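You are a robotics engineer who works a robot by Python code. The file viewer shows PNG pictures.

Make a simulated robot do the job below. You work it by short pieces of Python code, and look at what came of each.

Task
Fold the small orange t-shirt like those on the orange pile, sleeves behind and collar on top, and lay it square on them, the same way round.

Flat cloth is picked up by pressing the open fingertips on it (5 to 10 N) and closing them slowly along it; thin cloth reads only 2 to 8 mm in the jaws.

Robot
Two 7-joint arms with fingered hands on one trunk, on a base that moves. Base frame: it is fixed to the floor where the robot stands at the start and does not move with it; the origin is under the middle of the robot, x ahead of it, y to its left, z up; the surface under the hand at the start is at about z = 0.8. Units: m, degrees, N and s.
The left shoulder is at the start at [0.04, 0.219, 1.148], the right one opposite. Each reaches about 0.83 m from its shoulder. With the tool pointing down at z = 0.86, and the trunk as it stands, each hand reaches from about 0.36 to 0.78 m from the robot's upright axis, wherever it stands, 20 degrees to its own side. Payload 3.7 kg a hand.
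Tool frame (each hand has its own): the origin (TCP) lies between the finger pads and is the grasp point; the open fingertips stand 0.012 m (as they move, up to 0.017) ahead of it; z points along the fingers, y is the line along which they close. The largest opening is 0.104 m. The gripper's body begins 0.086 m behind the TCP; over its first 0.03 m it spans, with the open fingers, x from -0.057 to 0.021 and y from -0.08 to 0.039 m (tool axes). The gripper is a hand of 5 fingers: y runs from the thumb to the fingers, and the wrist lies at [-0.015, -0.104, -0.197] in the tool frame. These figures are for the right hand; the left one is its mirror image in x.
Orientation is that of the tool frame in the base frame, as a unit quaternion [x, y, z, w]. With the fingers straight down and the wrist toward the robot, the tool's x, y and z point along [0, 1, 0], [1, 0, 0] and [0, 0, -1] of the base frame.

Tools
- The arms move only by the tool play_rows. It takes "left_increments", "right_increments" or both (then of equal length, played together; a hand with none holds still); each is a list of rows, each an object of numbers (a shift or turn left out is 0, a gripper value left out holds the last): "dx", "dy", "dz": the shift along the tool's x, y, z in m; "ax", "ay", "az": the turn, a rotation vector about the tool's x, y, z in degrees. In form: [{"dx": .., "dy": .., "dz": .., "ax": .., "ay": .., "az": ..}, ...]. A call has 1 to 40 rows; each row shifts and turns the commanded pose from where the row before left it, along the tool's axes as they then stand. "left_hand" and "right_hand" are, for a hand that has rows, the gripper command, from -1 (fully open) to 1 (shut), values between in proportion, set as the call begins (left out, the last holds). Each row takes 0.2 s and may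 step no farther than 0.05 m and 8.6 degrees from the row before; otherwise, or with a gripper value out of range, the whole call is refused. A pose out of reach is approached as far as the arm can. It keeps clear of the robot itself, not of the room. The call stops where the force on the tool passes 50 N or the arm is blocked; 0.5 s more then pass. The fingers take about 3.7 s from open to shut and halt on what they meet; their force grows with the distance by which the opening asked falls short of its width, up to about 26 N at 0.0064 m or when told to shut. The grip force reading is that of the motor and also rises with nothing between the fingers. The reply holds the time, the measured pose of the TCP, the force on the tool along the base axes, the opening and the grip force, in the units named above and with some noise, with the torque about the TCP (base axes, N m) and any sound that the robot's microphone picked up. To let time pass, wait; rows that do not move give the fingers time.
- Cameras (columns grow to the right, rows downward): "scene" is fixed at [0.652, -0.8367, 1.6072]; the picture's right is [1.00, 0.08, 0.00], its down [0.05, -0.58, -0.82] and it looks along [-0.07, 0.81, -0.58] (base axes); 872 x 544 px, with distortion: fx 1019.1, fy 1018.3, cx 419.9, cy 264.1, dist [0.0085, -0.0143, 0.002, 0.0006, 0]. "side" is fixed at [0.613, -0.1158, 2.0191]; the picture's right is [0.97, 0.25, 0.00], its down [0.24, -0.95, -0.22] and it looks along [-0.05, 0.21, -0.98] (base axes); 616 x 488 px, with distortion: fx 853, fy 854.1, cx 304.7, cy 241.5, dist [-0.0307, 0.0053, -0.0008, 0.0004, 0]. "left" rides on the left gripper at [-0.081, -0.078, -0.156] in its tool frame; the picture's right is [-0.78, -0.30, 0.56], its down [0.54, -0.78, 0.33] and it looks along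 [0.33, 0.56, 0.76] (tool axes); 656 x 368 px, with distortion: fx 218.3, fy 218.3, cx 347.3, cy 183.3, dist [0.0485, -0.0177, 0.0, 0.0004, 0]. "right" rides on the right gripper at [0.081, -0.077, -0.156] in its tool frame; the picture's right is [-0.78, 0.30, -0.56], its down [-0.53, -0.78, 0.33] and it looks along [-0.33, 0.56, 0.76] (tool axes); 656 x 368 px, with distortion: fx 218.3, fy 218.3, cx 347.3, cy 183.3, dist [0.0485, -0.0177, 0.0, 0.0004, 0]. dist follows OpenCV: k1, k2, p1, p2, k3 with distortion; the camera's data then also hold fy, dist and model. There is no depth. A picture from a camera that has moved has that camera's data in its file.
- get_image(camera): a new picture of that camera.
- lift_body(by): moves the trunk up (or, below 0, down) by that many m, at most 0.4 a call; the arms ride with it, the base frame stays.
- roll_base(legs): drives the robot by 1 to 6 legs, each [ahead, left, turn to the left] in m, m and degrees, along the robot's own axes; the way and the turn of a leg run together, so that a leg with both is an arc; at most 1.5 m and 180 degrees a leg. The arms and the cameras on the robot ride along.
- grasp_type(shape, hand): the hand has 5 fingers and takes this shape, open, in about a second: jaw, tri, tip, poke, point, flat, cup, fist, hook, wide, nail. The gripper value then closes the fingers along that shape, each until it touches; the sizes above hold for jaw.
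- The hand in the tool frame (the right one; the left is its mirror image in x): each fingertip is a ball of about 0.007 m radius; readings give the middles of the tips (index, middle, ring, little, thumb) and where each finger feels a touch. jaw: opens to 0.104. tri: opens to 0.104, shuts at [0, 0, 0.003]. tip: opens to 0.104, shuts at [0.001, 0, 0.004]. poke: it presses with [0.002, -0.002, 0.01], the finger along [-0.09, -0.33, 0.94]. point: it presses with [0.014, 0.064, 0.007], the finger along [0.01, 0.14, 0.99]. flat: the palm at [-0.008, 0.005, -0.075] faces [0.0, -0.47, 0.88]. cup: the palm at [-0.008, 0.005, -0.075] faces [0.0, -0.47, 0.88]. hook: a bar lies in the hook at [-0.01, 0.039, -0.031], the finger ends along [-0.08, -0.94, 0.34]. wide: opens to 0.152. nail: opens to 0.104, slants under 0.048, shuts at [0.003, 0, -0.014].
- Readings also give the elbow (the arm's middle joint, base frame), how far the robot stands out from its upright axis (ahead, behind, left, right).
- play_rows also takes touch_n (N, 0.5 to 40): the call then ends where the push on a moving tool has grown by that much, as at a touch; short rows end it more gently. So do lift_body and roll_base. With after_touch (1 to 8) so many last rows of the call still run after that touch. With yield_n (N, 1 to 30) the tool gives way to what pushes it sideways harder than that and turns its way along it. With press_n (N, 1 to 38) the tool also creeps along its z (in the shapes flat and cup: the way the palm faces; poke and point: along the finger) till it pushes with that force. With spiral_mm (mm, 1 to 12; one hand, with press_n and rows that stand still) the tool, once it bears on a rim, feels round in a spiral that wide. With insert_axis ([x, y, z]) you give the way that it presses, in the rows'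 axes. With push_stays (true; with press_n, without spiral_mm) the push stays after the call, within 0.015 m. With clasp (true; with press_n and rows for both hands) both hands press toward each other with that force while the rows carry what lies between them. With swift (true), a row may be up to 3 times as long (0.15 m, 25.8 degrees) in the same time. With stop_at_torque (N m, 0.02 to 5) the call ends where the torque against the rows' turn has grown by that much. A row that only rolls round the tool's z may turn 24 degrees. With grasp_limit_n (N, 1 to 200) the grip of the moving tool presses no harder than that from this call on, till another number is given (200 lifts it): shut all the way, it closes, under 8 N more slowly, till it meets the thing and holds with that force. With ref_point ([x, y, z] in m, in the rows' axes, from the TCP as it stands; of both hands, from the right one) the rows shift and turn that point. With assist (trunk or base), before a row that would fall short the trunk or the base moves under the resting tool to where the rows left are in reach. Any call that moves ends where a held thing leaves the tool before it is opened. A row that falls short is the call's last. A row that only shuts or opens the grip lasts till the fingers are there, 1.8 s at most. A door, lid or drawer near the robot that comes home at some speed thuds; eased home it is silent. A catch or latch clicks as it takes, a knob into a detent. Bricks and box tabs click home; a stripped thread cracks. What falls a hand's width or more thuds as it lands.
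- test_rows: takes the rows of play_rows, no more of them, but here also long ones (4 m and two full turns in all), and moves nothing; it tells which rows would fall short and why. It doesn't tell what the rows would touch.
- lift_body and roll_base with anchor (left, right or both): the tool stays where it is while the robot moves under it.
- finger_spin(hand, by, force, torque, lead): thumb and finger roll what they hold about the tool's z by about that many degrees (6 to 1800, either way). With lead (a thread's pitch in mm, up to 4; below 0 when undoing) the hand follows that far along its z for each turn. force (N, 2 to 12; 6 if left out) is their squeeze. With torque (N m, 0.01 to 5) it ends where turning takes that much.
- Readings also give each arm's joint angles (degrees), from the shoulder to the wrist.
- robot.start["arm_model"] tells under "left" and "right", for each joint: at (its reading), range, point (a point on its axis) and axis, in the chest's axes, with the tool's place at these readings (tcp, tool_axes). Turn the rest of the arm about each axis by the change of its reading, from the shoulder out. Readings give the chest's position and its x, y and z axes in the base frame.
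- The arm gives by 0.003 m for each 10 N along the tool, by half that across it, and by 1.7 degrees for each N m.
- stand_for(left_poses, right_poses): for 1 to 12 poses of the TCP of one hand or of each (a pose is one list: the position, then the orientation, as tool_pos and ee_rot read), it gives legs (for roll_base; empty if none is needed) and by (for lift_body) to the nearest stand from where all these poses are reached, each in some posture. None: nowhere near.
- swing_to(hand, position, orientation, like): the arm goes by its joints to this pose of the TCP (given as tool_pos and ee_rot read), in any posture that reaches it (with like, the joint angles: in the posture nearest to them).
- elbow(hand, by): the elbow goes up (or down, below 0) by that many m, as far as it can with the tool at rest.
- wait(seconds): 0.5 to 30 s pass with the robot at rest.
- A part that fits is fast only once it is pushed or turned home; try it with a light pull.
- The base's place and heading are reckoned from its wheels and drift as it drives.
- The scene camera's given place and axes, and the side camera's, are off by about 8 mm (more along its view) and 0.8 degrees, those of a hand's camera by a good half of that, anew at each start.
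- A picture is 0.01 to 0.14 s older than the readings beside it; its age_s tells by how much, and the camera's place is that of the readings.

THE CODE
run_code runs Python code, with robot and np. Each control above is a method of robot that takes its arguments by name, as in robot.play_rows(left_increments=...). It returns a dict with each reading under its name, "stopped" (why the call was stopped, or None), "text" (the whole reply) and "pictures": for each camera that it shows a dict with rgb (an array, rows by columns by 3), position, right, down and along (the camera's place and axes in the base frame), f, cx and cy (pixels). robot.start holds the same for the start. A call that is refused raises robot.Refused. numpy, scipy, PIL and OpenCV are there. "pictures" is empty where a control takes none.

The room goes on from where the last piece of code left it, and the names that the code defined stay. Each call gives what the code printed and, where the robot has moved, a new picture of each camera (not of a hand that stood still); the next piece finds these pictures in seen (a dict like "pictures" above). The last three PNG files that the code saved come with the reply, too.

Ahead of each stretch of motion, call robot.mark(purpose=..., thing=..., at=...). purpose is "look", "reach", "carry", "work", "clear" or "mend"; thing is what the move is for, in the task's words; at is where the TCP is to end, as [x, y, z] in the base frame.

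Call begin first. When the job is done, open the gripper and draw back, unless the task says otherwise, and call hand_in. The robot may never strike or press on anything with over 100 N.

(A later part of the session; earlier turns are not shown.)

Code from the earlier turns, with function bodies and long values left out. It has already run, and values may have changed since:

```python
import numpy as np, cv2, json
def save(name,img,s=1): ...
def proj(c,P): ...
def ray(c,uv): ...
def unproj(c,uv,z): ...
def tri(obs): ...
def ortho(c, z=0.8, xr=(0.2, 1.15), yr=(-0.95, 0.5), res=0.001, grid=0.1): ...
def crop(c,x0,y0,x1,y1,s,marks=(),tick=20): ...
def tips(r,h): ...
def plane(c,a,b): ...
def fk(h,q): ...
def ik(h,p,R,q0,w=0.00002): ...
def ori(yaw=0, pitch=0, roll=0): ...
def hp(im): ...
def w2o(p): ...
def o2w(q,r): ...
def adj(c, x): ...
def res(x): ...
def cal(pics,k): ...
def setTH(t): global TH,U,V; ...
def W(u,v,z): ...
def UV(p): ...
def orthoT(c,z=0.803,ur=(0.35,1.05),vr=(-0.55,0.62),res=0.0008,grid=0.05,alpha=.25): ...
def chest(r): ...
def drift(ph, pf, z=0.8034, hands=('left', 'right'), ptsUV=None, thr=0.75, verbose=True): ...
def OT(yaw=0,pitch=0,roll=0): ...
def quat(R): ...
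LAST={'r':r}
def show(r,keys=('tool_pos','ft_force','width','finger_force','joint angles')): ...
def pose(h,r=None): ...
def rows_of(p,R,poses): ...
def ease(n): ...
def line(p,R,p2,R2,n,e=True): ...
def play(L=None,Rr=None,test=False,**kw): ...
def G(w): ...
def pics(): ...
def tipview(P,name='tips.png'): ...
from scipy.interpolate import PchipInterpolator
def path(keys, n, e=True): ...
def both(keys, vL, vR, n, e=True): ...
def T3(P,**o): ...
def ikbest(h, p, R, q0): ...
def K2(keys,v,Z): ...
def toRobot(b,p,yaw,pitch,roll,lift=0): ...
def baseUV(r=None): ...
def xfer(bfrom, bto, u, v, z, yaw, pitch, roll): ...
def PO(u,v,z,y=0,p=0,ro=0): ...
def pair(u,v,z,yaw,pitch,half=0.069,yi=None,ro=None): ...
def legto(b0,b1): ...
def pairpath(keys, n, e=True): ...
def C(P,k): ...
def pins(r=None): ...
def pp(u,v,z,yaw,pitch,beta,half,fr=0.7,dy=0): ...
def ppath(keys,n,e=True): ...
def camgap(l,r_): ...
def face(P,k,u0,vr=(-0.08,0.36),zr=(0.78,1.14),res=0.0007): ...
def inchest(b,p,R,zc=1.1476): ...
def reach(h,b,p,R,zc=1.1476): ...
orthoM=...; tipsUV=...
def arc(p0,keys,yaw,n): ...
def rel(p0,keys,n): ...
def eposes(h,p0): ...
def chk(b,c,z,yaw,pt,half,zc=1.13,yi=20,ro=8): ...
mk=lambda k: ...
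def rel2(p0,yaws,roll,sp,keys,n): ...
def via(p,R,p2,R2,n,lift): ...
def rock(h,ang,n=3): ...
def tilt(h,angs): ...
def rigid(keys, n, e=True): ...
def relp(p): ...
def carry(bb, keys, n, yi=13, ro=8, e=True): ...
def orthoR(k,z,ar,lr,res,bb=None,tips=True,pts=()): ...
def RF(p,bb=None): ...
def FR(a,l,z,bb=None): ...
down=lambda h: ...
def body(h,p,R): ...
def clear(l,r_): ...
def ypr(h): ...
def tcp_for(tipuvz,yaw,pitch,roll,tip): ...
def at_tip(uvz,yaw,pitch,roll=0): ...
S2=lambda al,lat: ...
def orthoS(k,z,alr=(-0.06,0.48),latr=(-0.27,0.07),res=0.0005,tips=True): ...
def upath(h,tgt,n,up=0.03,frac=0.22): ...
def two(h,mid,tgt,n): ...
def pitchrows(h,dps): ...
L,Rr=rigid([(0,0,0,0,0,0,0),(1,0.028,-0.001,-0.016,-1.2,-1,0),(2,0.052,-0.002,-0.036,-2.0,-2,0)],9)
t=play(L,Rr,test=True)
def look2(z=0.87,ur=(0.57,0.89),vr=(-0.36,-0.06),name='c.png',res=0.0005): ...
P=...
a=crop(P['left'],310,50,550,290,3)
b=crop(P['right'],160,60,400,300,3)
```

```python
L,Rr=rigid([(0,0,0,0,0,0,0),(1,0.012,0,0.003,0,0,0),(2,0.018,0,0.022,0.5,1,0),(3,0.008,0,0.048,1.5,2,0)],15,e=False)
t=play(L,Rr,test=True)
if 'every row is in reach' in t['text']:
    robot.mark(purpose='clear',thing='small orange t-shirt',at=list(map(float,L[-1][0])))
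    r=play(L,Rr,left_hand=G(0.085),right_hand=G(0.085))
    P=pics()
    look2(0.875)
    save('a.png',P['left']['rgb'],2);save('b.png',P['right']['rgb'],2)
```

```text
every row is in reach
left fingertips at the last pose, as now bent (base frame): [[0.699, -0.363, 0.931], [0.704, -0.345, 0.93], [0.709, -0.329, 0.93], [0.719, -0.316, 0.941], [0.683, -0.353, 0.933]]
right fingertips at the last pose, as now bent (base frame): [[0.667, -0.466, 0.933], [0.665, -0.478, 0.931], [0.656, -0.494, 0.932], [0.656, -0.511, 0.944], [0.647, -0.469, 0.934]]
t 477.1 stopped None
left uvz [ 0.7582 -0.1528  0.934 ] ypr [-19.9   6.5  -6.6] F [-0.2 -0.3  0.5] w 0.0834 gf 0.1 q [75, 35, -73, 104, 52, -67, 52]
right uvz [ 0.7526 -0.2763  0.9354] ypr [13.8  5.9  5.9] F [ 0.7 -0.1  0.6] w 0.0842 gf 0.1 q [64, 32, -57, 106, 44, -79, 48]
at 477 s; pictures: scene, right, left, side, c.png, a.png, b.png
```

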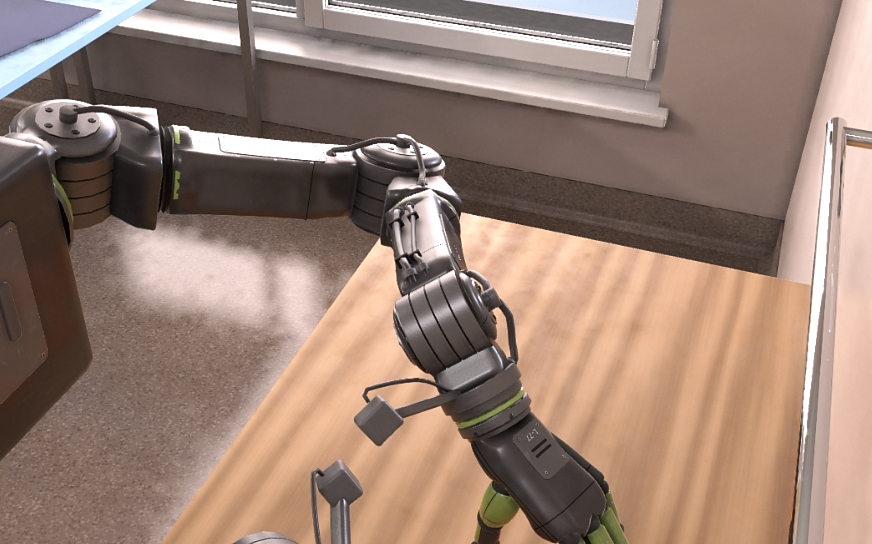

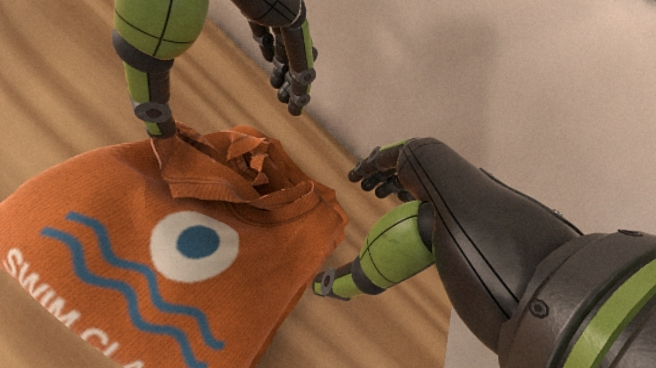

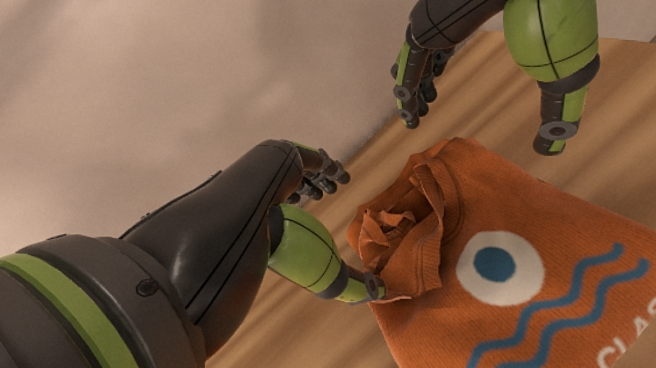

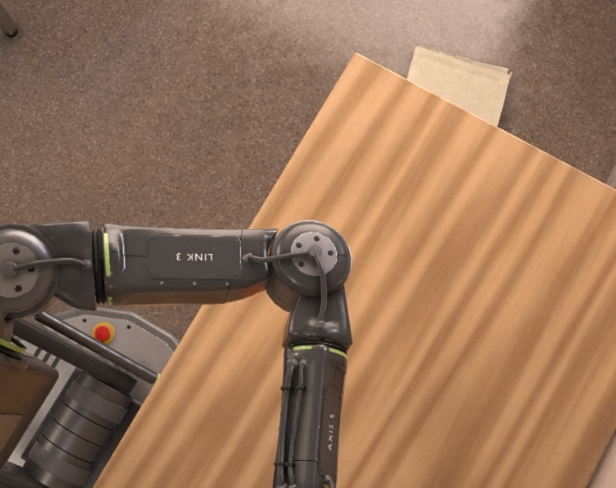

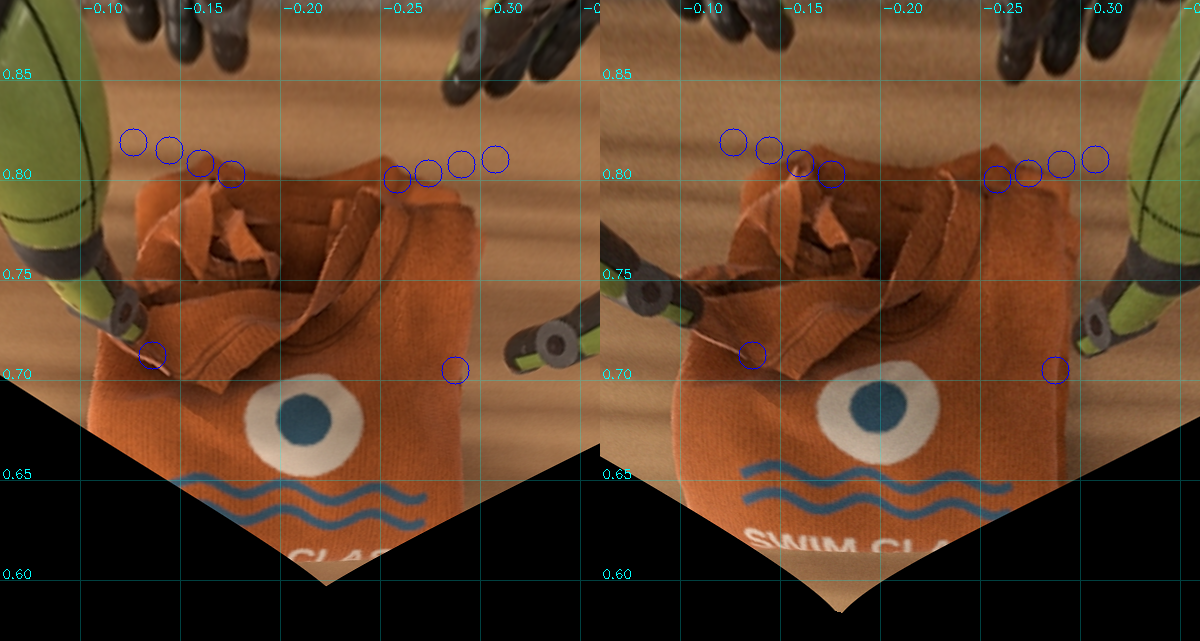

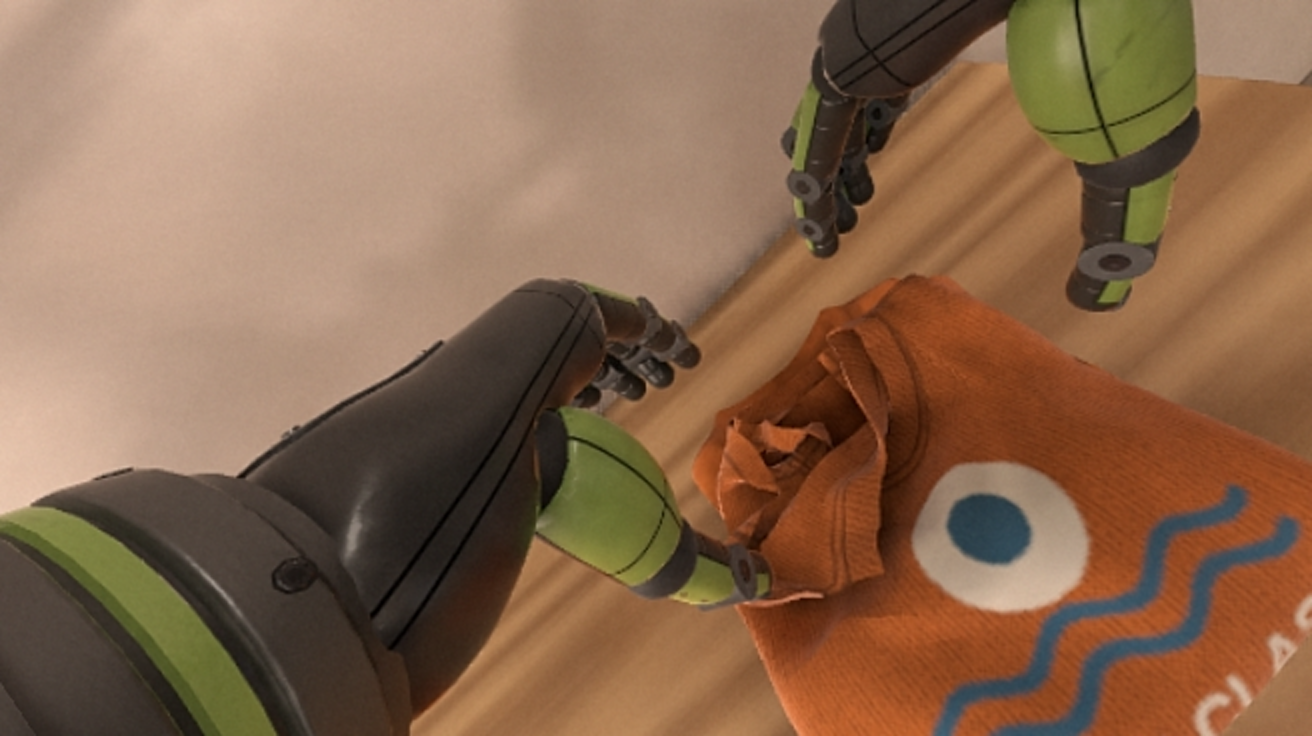

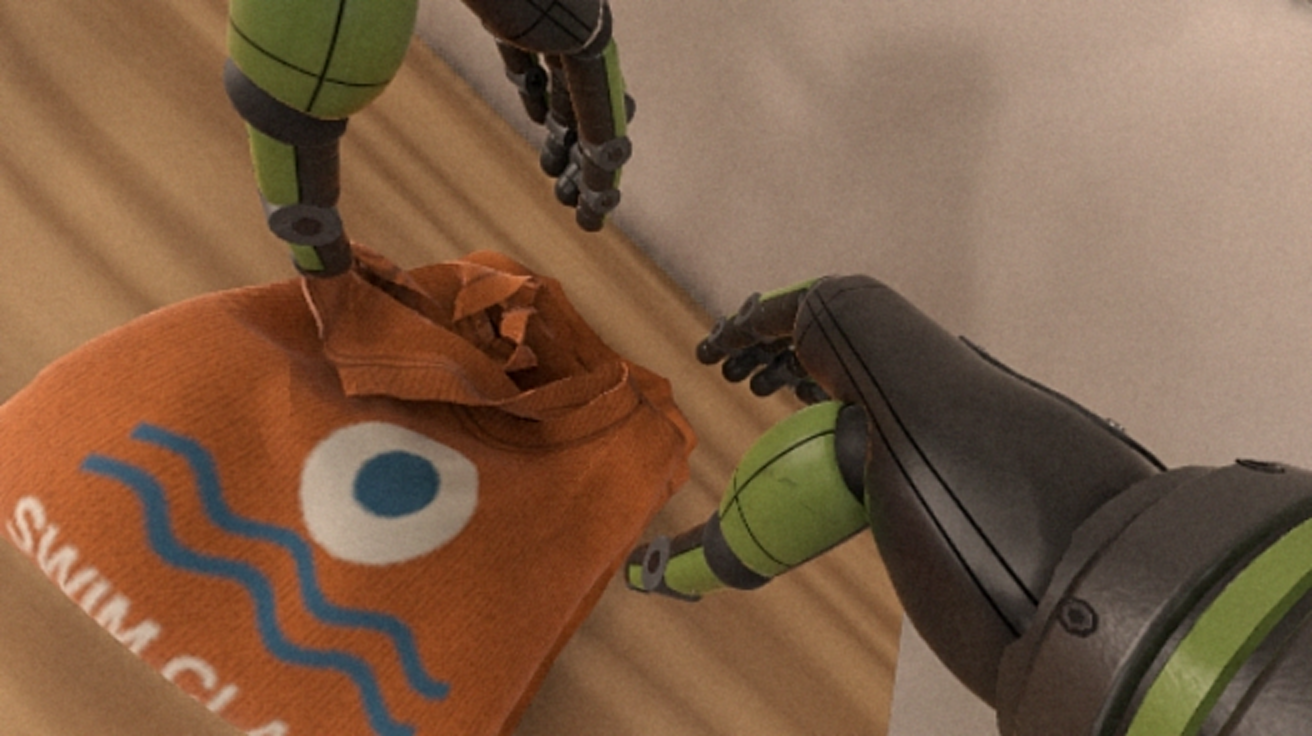

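```python
a=crop(P['left'],330,120,510,330,4);b=crop(P['right'],130,90,360,300,4)
save('a.png',a);save('b.png',b)
print('logo');T3(P,left=(494.5,264),right=(198,242))
print('collar tip');T3(P,left=(441,287),right=(172,197))
print('seam corner');T3(P,left=(412,298),right=(162,172))
print('wave1 R');T3(P,left=(619,244),right=(223,346))
print('wave1 L');T3(P,left=(471,364),right=(67,215))
for h in ('left','right'): print(tipsUV(h).round(3))
print([l for l in LAST['r']['text'].split('\n') if 'touch' in l])
```

```text
logo
[ 0.6763 -0.206   0.9145] [[-3.8, -3.7], [-4.2, 3.1]]
collar tip
[ 0.6883 -0.1712  0.9101] [[-2.9, -3.7], [-4.2, 2.5]]
seam corner
[ 0.6982 -0.1495  0.9028] [[-2.8, -4.2], [-4.8, 2.5]]
wave1 R
[ 0.6449 -0.262   0.8993] [[-5.1, -3.2], [-3.6, 4.1]]
wave1 L
[ 0.6504 -0.1552  0.9232] [[-2.1, -2.8], [-3.3, 1.6]]
[[ 0.803 -0.176  0.936]
 [ 0.808 -0.16   0.935]
 [ 0.815 -0.145  0.935]
 [ 0.819 -0.127  0.95 ]
 [ 0.712 -0.136  0.925]]
[[ 0.8   -0.259  0.937]
 [ 0.803 -0.274  0.936]
 [ 0.808 -0.291  0.937]
 [ 0.81  -0.308  0.952]
 [ 0.705 -0.288  0.927]]
[]
at 477 s; pictures: a.png, b.png
```

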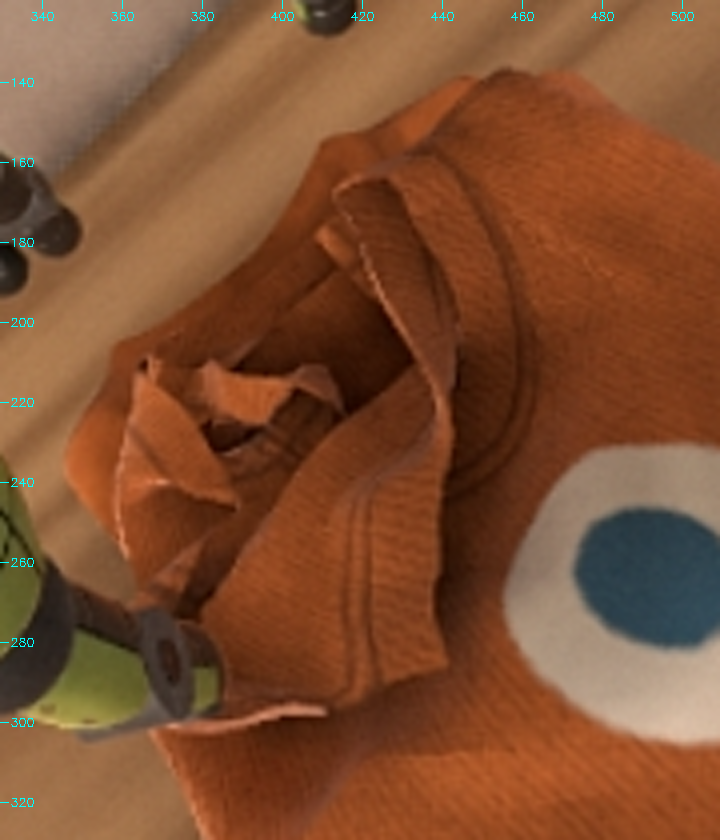

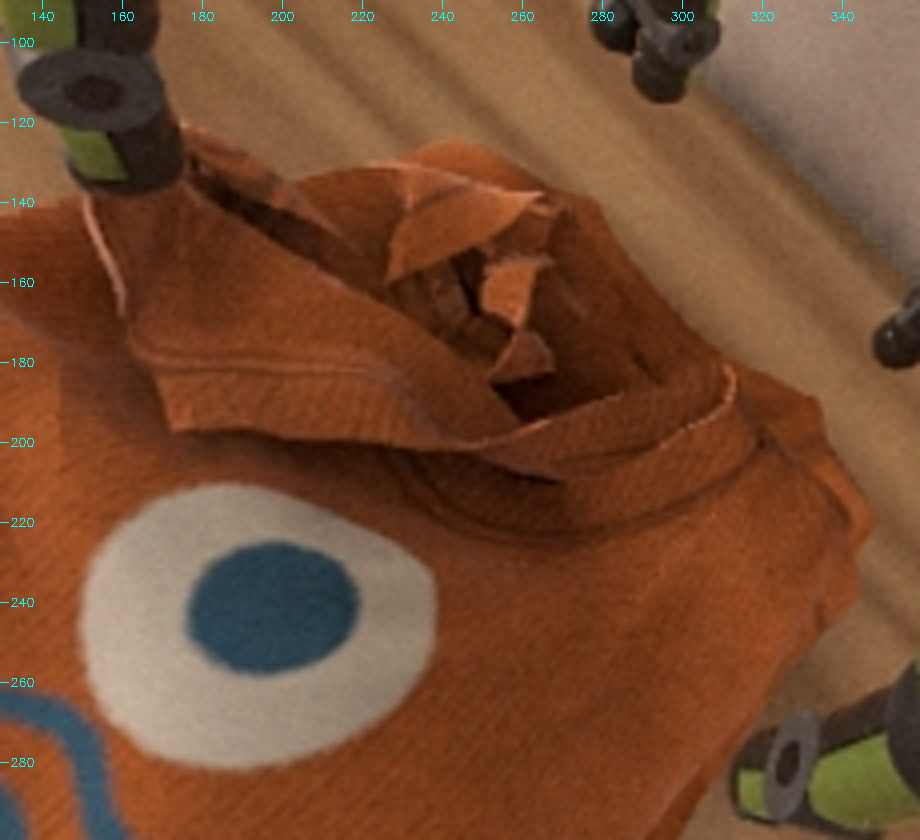

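```python
TL=LAST['r']['left_fingertips'][4];print(TL)
def tpath(h,keys,n,tip,e=True):
    # keys: (s, tip u,v,z, yaw,pitch,roll); first key is the present pose
    p,R=pose(h);k0=(0,*UV(p+R@np.array(tip)),*ypr(h))
    K=np.array([k0]+list(keys),float);f=PchipInterpolator(K[:,0],K[:,1:]);S=ease(n) if e else np.arange(1,n+1)/n
    out=[]
    for k in f(S*K[-1,0]):
        R=OT(*k[3:]);out.append((W(*k[:3])-R@np.array(tip),R))
    return out
L=tpath('left',[(1,0.682,-0.146,0.918,-15,13,-7),(2,0.674,-0.153,0.884,-12,18,-8),(2.7,0.690,-0.155,0.873,-12,19,-8),(3.6,0.725,-0.155,0.874,-12,20,-8)],14,TL)
pr=pose('right')
print([round(camgap(l,pr),3) for l in L]);print([np.round(clear(l,pr),3) for l in L])
t=play(L,None,test=True)
```

```text
[0.0005, -0.0496, 0.0033]
[np.float64(0.059), np.float64(0.059), np.float64(0.062), np.float64(0.066), np.float64(0.071), np.float64(0.08), np.float64(0.09), np.float64(0.097), np.float64(0.097), np.float64(0.094), np.float64(0.091), np.float64(0.087), np.float64(0.085), np.float64(0.083)]
[np.float64(0.008), np.float64(0.009), np.float64(0.012), np.float64(0.016), np.float64(0.022), np.float64(0.031), np.float64(0.041), np.float64(0.048), np.float64(0.048), np.float64(0.046), np.float64(0.042), np.float64(0.039), np.float64(0.036), np.float64(0.034)]
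every row is in reach
left fingertips at the last pose, as now bent (base frame): [[0.737, -0.392, 0.908], [0.745, -0.377, 0.905], [0.753, -0.362, 0.907], [0.757, -0.344, 0.919], [0.656, -0.343, 0.874]]
at 477 s; pictures: scene, side
```

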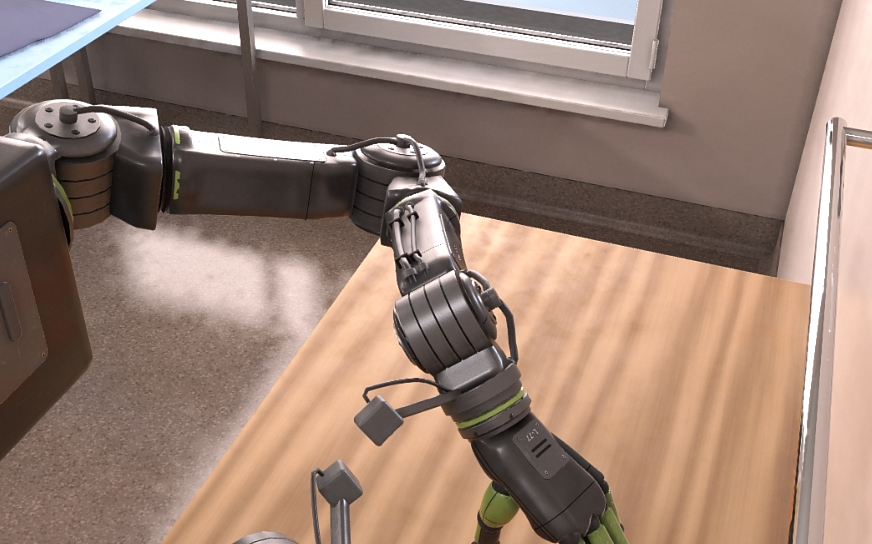

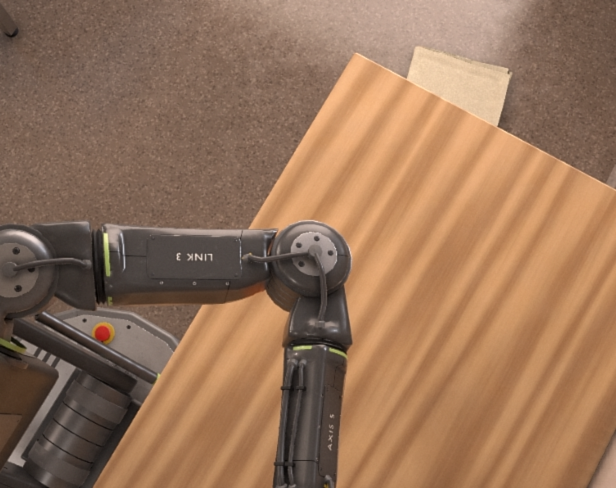

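```python
robot.mark(purpose='work',thing='left shoulder and collar of the small orange t-shirt',at=list(map(float,L[-1][0])))
r=play(L,None)
P=pics()
look2(0.875)
save('a.png',P['left']['rgb'],2);save('b.png',P['right']['rgb'],2)
```

```text
t 480.4 stopped None
left uvz [ 0.7681 -0.1656  0.8957] ypr [-11.6  19.6  -8.3] F [-2.5  0.   3.5] w 0.0844 gf 0.0 q [65, 35, -75, 109, 23, -63, 71]
right uvz [ 0.7528 -0.2763  0.9359] ypr [13.8  5.9  5.9] F [ 0.6 -0.   0.6] w 0.0842 gf 0.1 q [64, 31, -57, 105, 44, -79, 48]
at 480 s; pictures: scene, left, side, c.png, a.png, b.png
```

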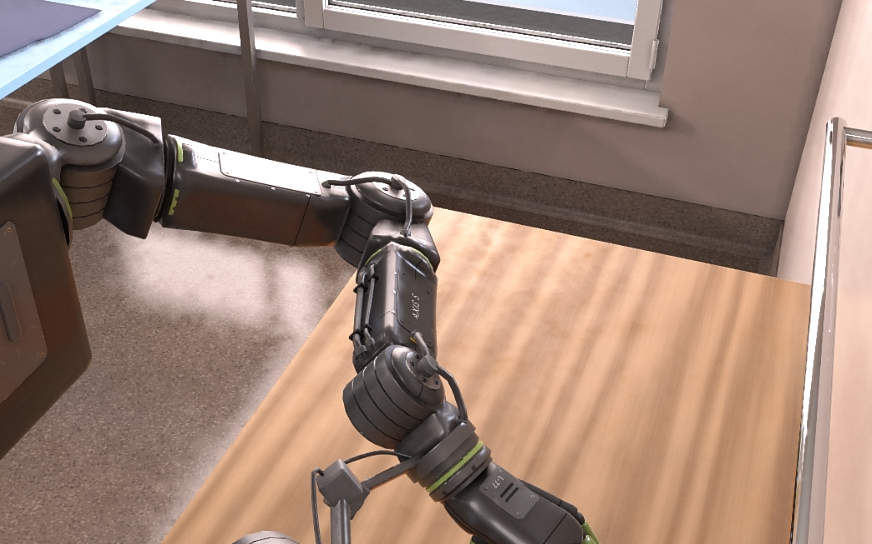

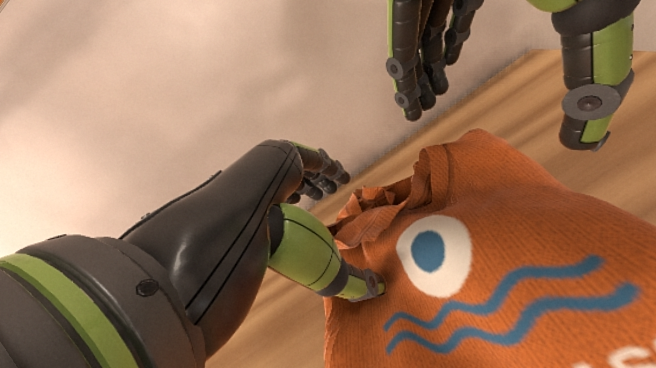

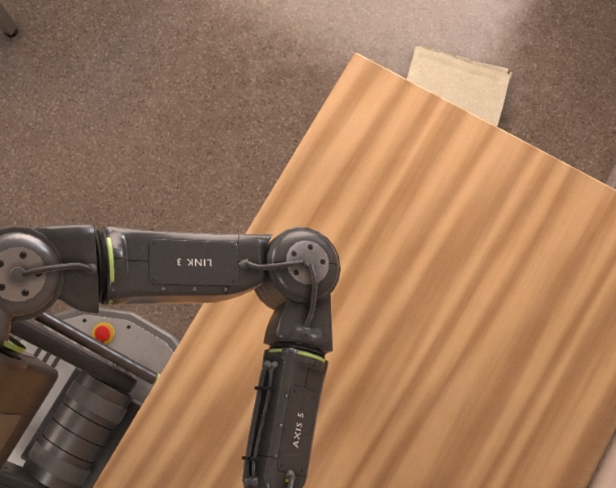

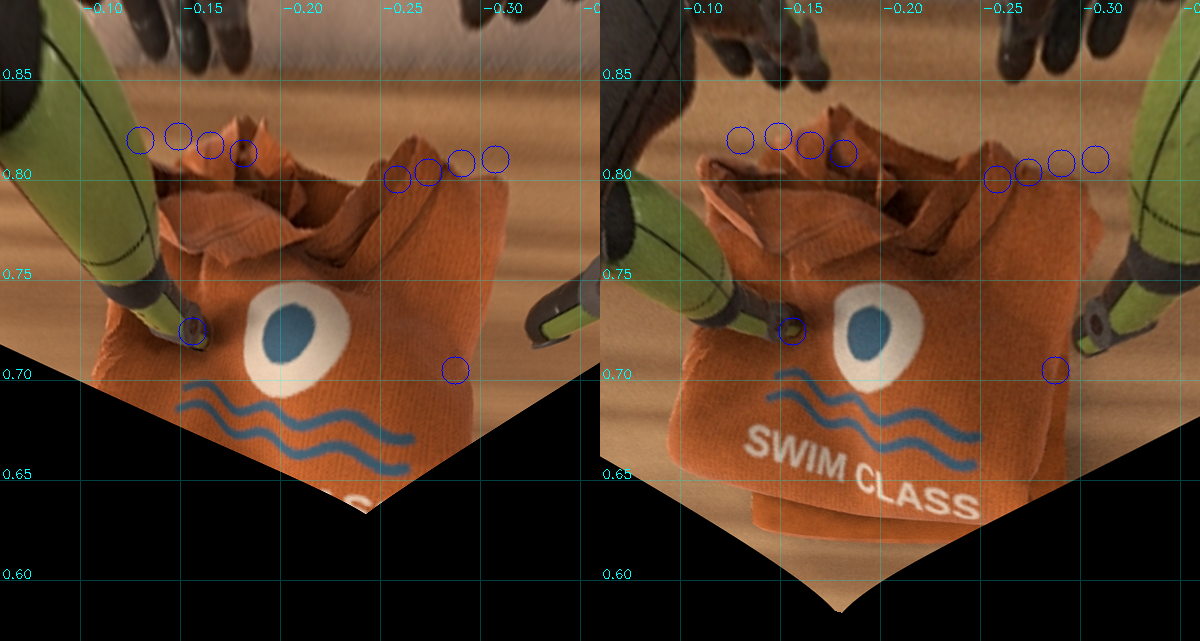

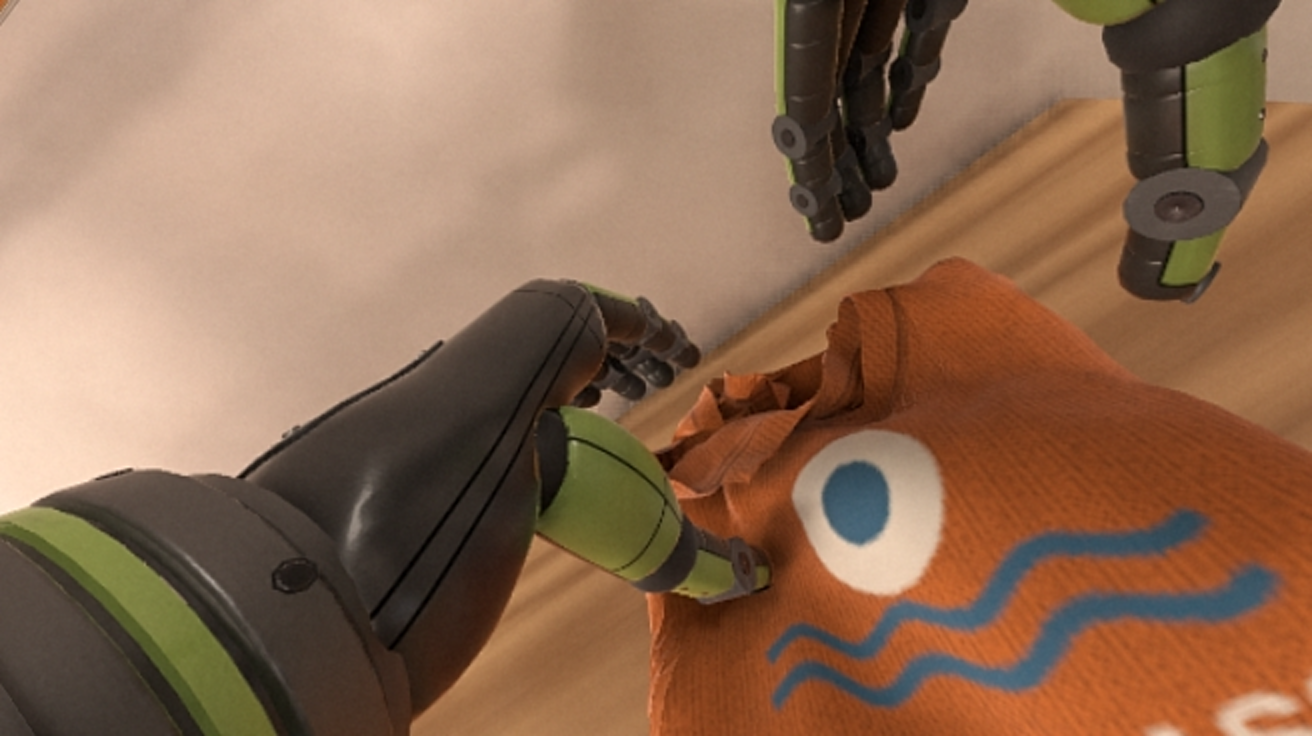

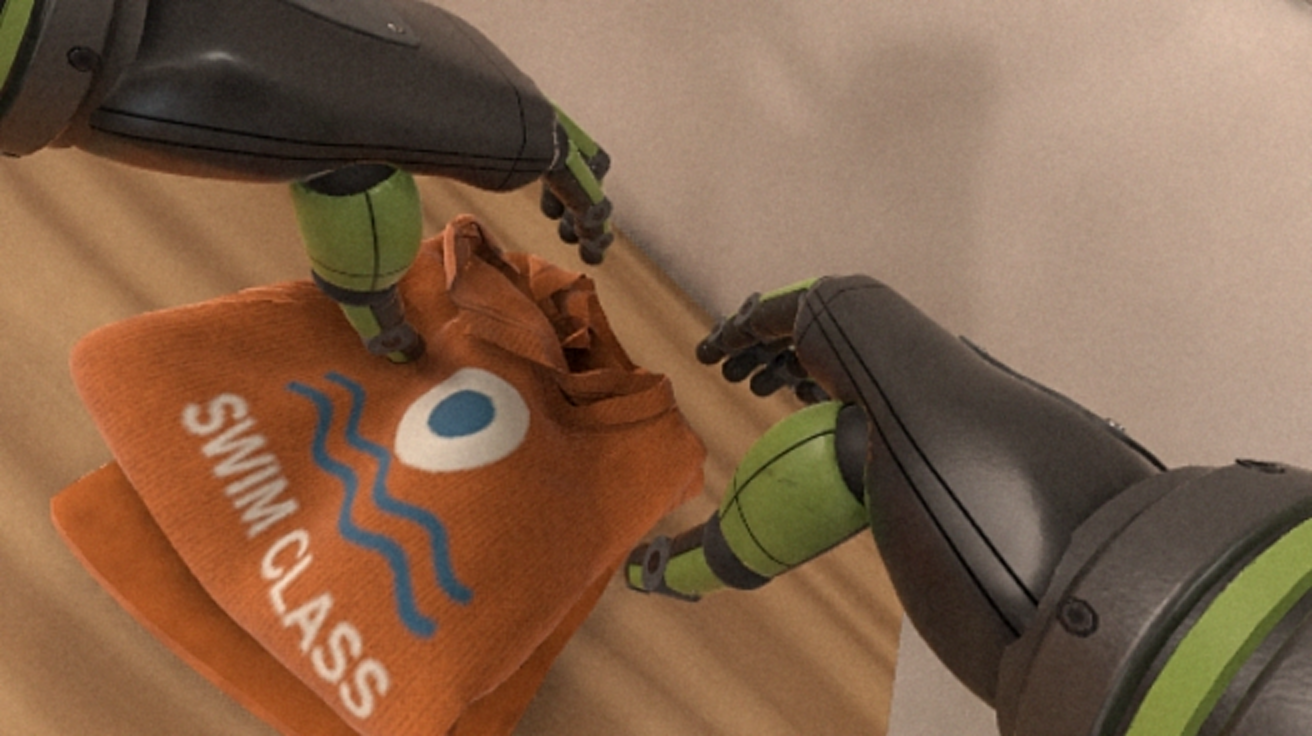

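```python
TL=LAST['r']['left_fingertips'][4]
L=tpath('left',[(1,0.690,-0.163,0.8735,-11.6,19.6,-8.3)],8,TL)
pr=pose('right');print(min(camgap(l,pr) for l in L),min(clear(l,pr) for l in L))
robot.mark(purpose='mend',thing='small orange t-shirt square on the pile',at=list(map(float,L[-1][0])))
r=play(L,None)
P=pics()
look2(0.875)
save('a.png',P['left']['rgb'],2);save('b.png',P['right']['rgb'],2)
```

```text
0.08088075923907745 0.0323854822927656
t 482.5 stopped None
left uvz [ 0.7365 -0.1704  0.8948] ypr [-11.5  20.   -8.3] F [4.1 0.8 8.2] w 0.0842 gf 0.0 q [64, 36, -76, 116, 19, -68, 75]
right uvz [ 0.7529 -0.2763  0.9358] ypr [13.8  5.9  5.9] F [ 0.7 -0.1  0.5] w 0.0842 gf 0.1 q [64, 32, -57, 105, 44, -79, 48]
at 483 s; pictures: scene, left, side, c.png, a.png, b.png
```

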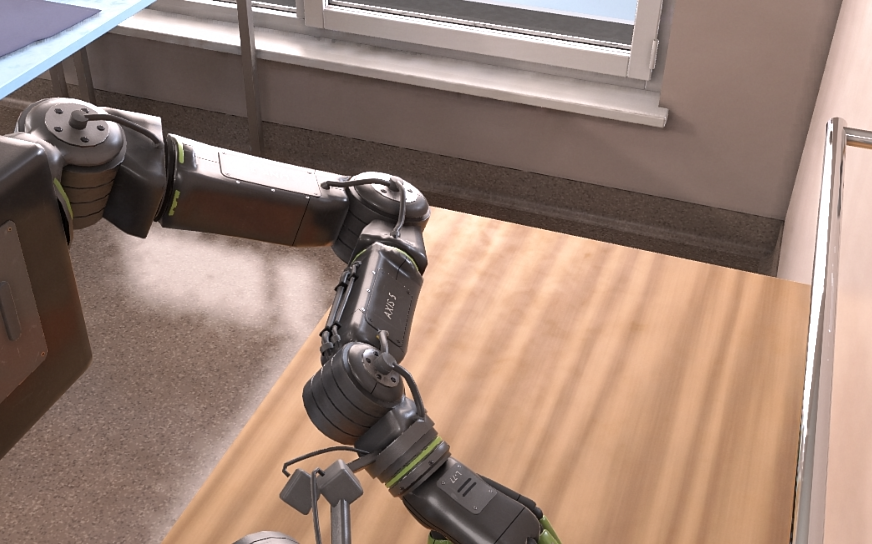

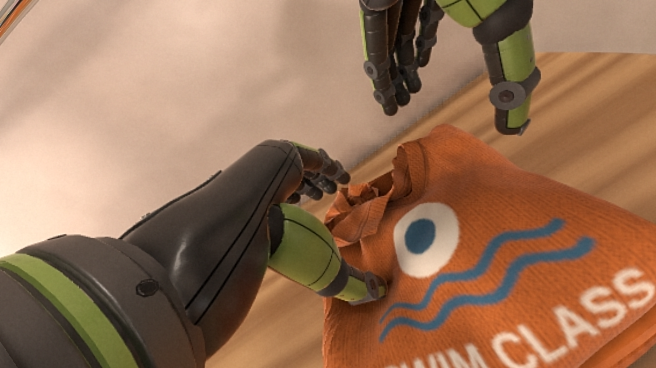

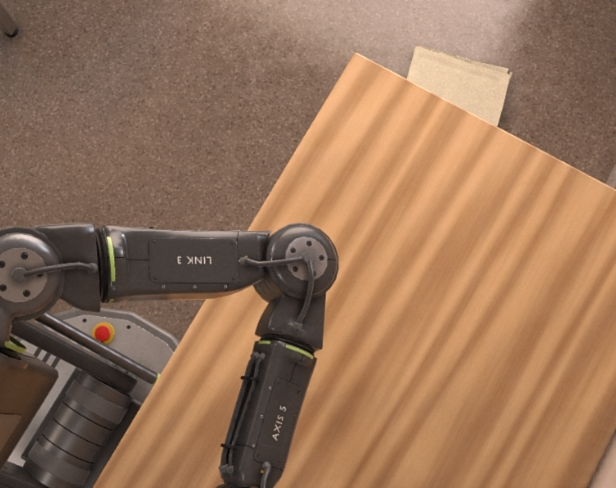

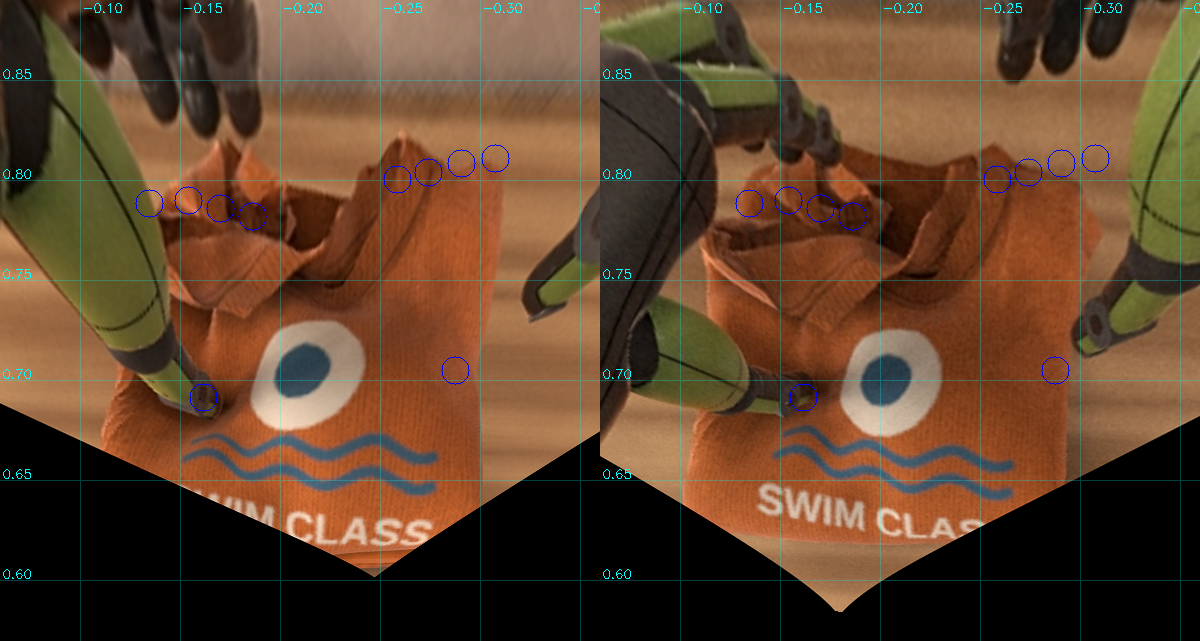

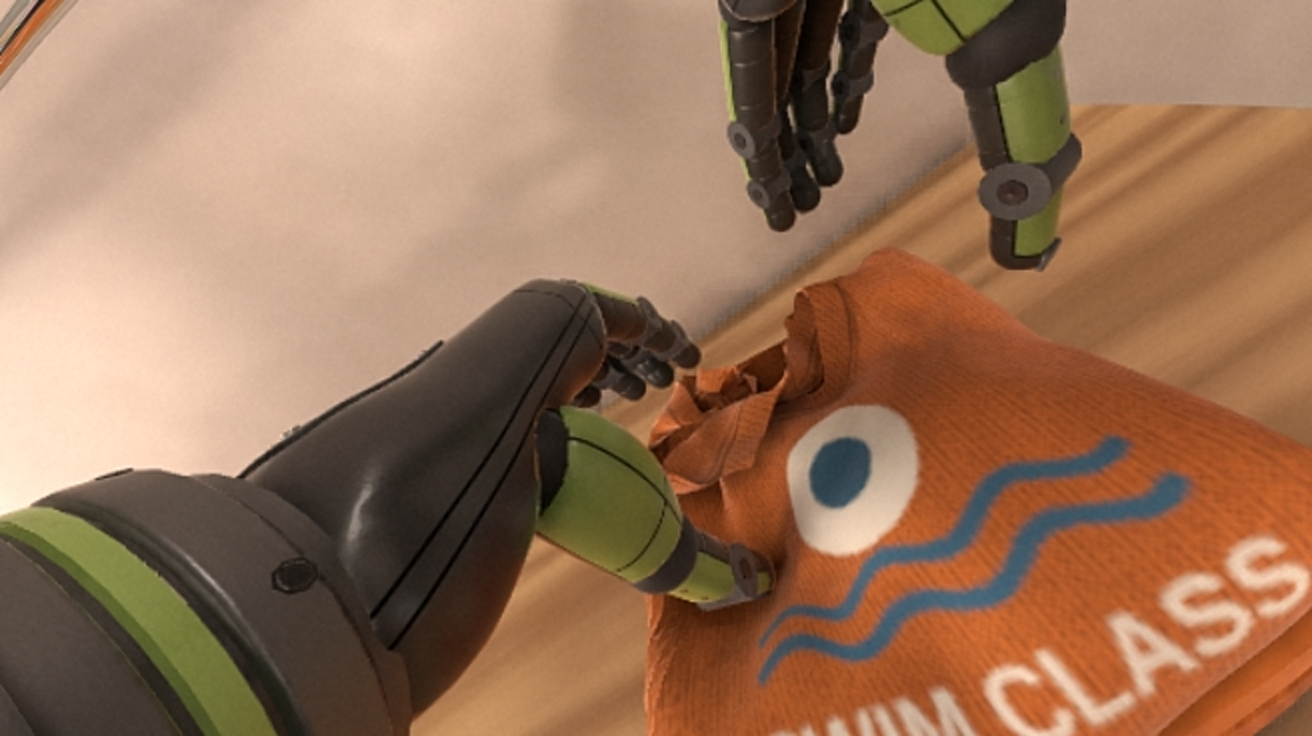

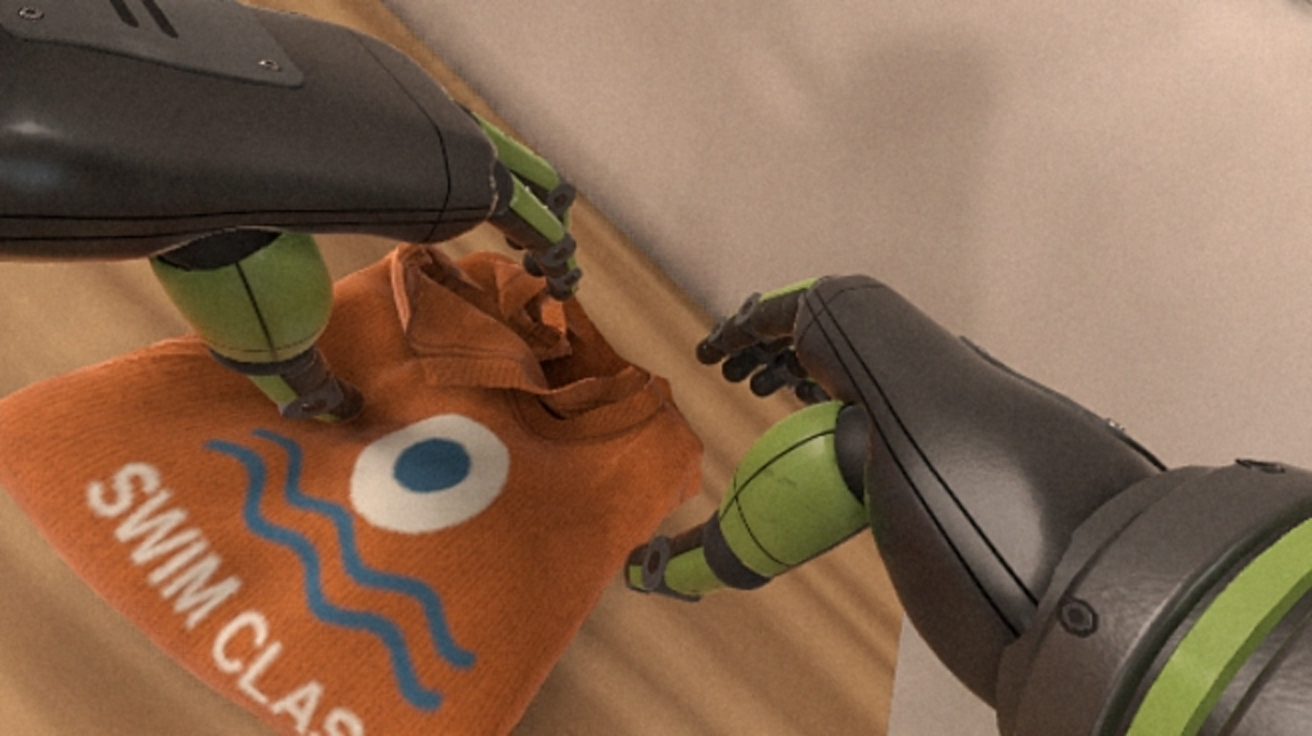

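```python
a=crop(P['left'],310,120,460,300,6);b=crop(P['right'],160,100,360,250,6)
save('a.png',a);save('b.png',b)
print('logo');T3(P,left=(420,235),right=(216.5,233))
print('collar tip');T3(P,left=(376,234),right=(213,193))
print('seam corner');T3(P,left=(359,241),right=(206,177))
print('wave1 R');T3(P,left=(561,222),right=(235,331))
for h in ('left','right'): print(tipsUV(h).round(3))
print([l for l in LAST['r']['text'].split('\n') if 'touch' in l])
for k in ('left','right'): print(k,UV(np.array(P[k]['position'])))
```

```text
logo
[ 0.6947 -0.2079  0.8905] [[-3.7, 0.2], [1.0, 3.0]]
collar tip
[ 0.7157 -0.182   0.8923] [[-3.1, 0.4], [1.3, 2.7]]
seam corner
[ 0.7241 -0.1663  0.8876] [[-2.9, 0.4], [1.5, 2.6]]
wave1 R
[ 0.6547 -0.2653  0.8937] [[-8.0, -0.2], [-0.1, 5.1]]
[[ 0.782 -0.186  0.909]
 [ 0.786 -0.17   0.907]
 [ 0.79  -0.154  0.907]
 [ 0.788 -0.135  0.92 ]
 [ 0.691 -0.162  0.875]]
[[ 0.8   -0.259  0.937]
 [ 0.804 -0.274  0.936]
 [ 0.808 -0.291  0.938]
 [ 0.811 -0.308  0.953]
 [ 0.705 -0.288  0.928]]
[]
left [ 0.59820619 -0.20187858  1.0231    ]
right [ 0.6463624 -0.2359485  1.0888   ]
at 483 s; pictures: a.png, b.png
```

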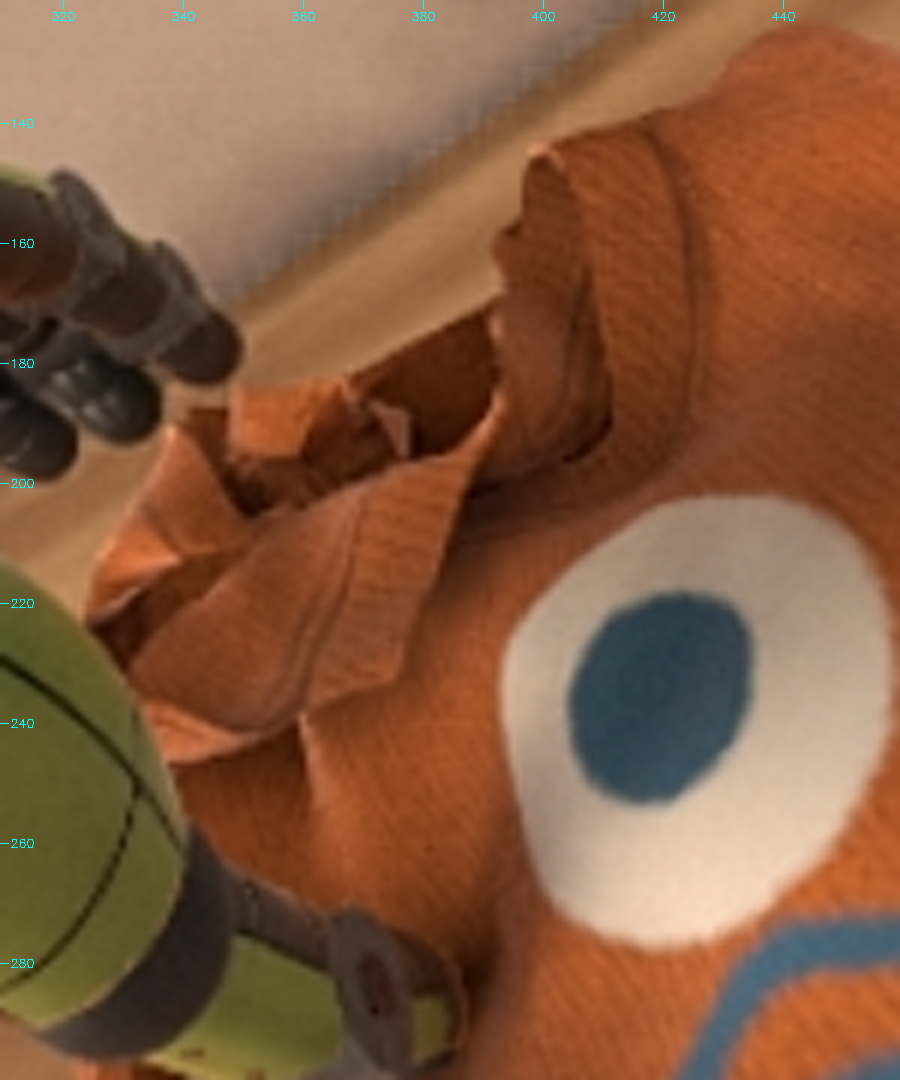

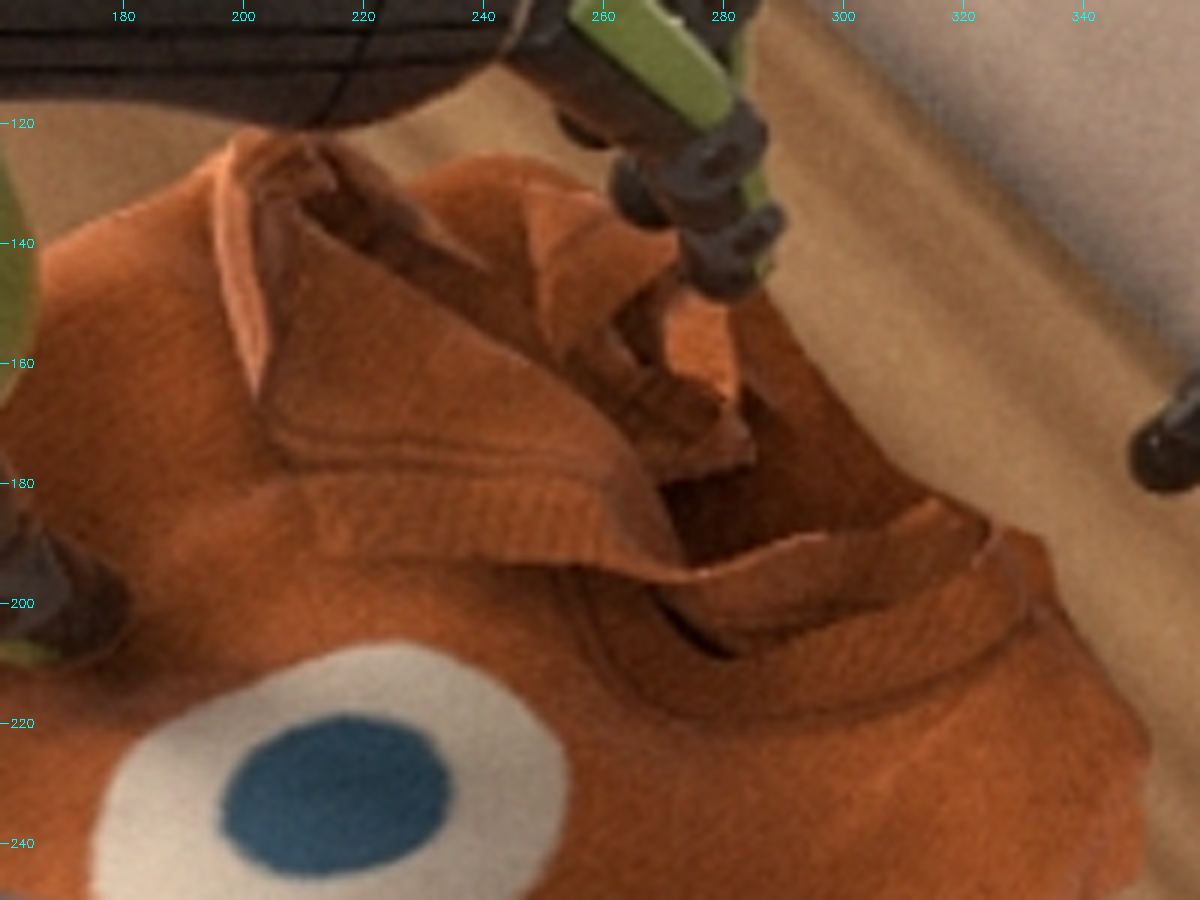

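```python
p,R=pose('left');k0=(0,*UV(p),*ypr('left'))
L=path([k0,(0.8,0.734,-0.169,0.917,-11,19,-8),(2,0.712,-0.162,0.924,-9,15,-7),(3,0.690,-0.157,0.918,-6,12,-6)],14,e=False)
pr=pose('right');print([round(camgap(l,pr),3) for l in L],[round(clear(l,pr),3) for l in L])
t=play(L,None,test=True)
```

```text
[np.float64(0.087), np.float64(0.082), np.float64(0.078), np.float64(0.076), np.float64(0.074), np.float64(0.074), np.float64(0.074), np.float64(0.075), np.float64(0.076), np.float64(0.077), np.float64(0.078), np.float64(0.08), np.float64(0.082), np.float64(0.084)] [np.float64(0.038), np.float64(0.033), np.float64(0.029), np.float64(0.027), np.float64(0.025), np.float64(0.025), np.float64(0.025), np.float64(0.025), np.float64(0.026), np.float64(0.027), np.float64(0.029), np.float64(0.03), np.float64(0.032), np.float64(0.035)]
every row is in reach
left fingertips at the last pose, as now bent (base frame): [[0.665, -0.36, 0.921], [0.671, -0.344, 0.919], [0.677, -0.329, 0.92], [0.681, -0.311, 0.934], [0.576, -0.318, 0.9]]
at 483 s; pictures: scene, side
```

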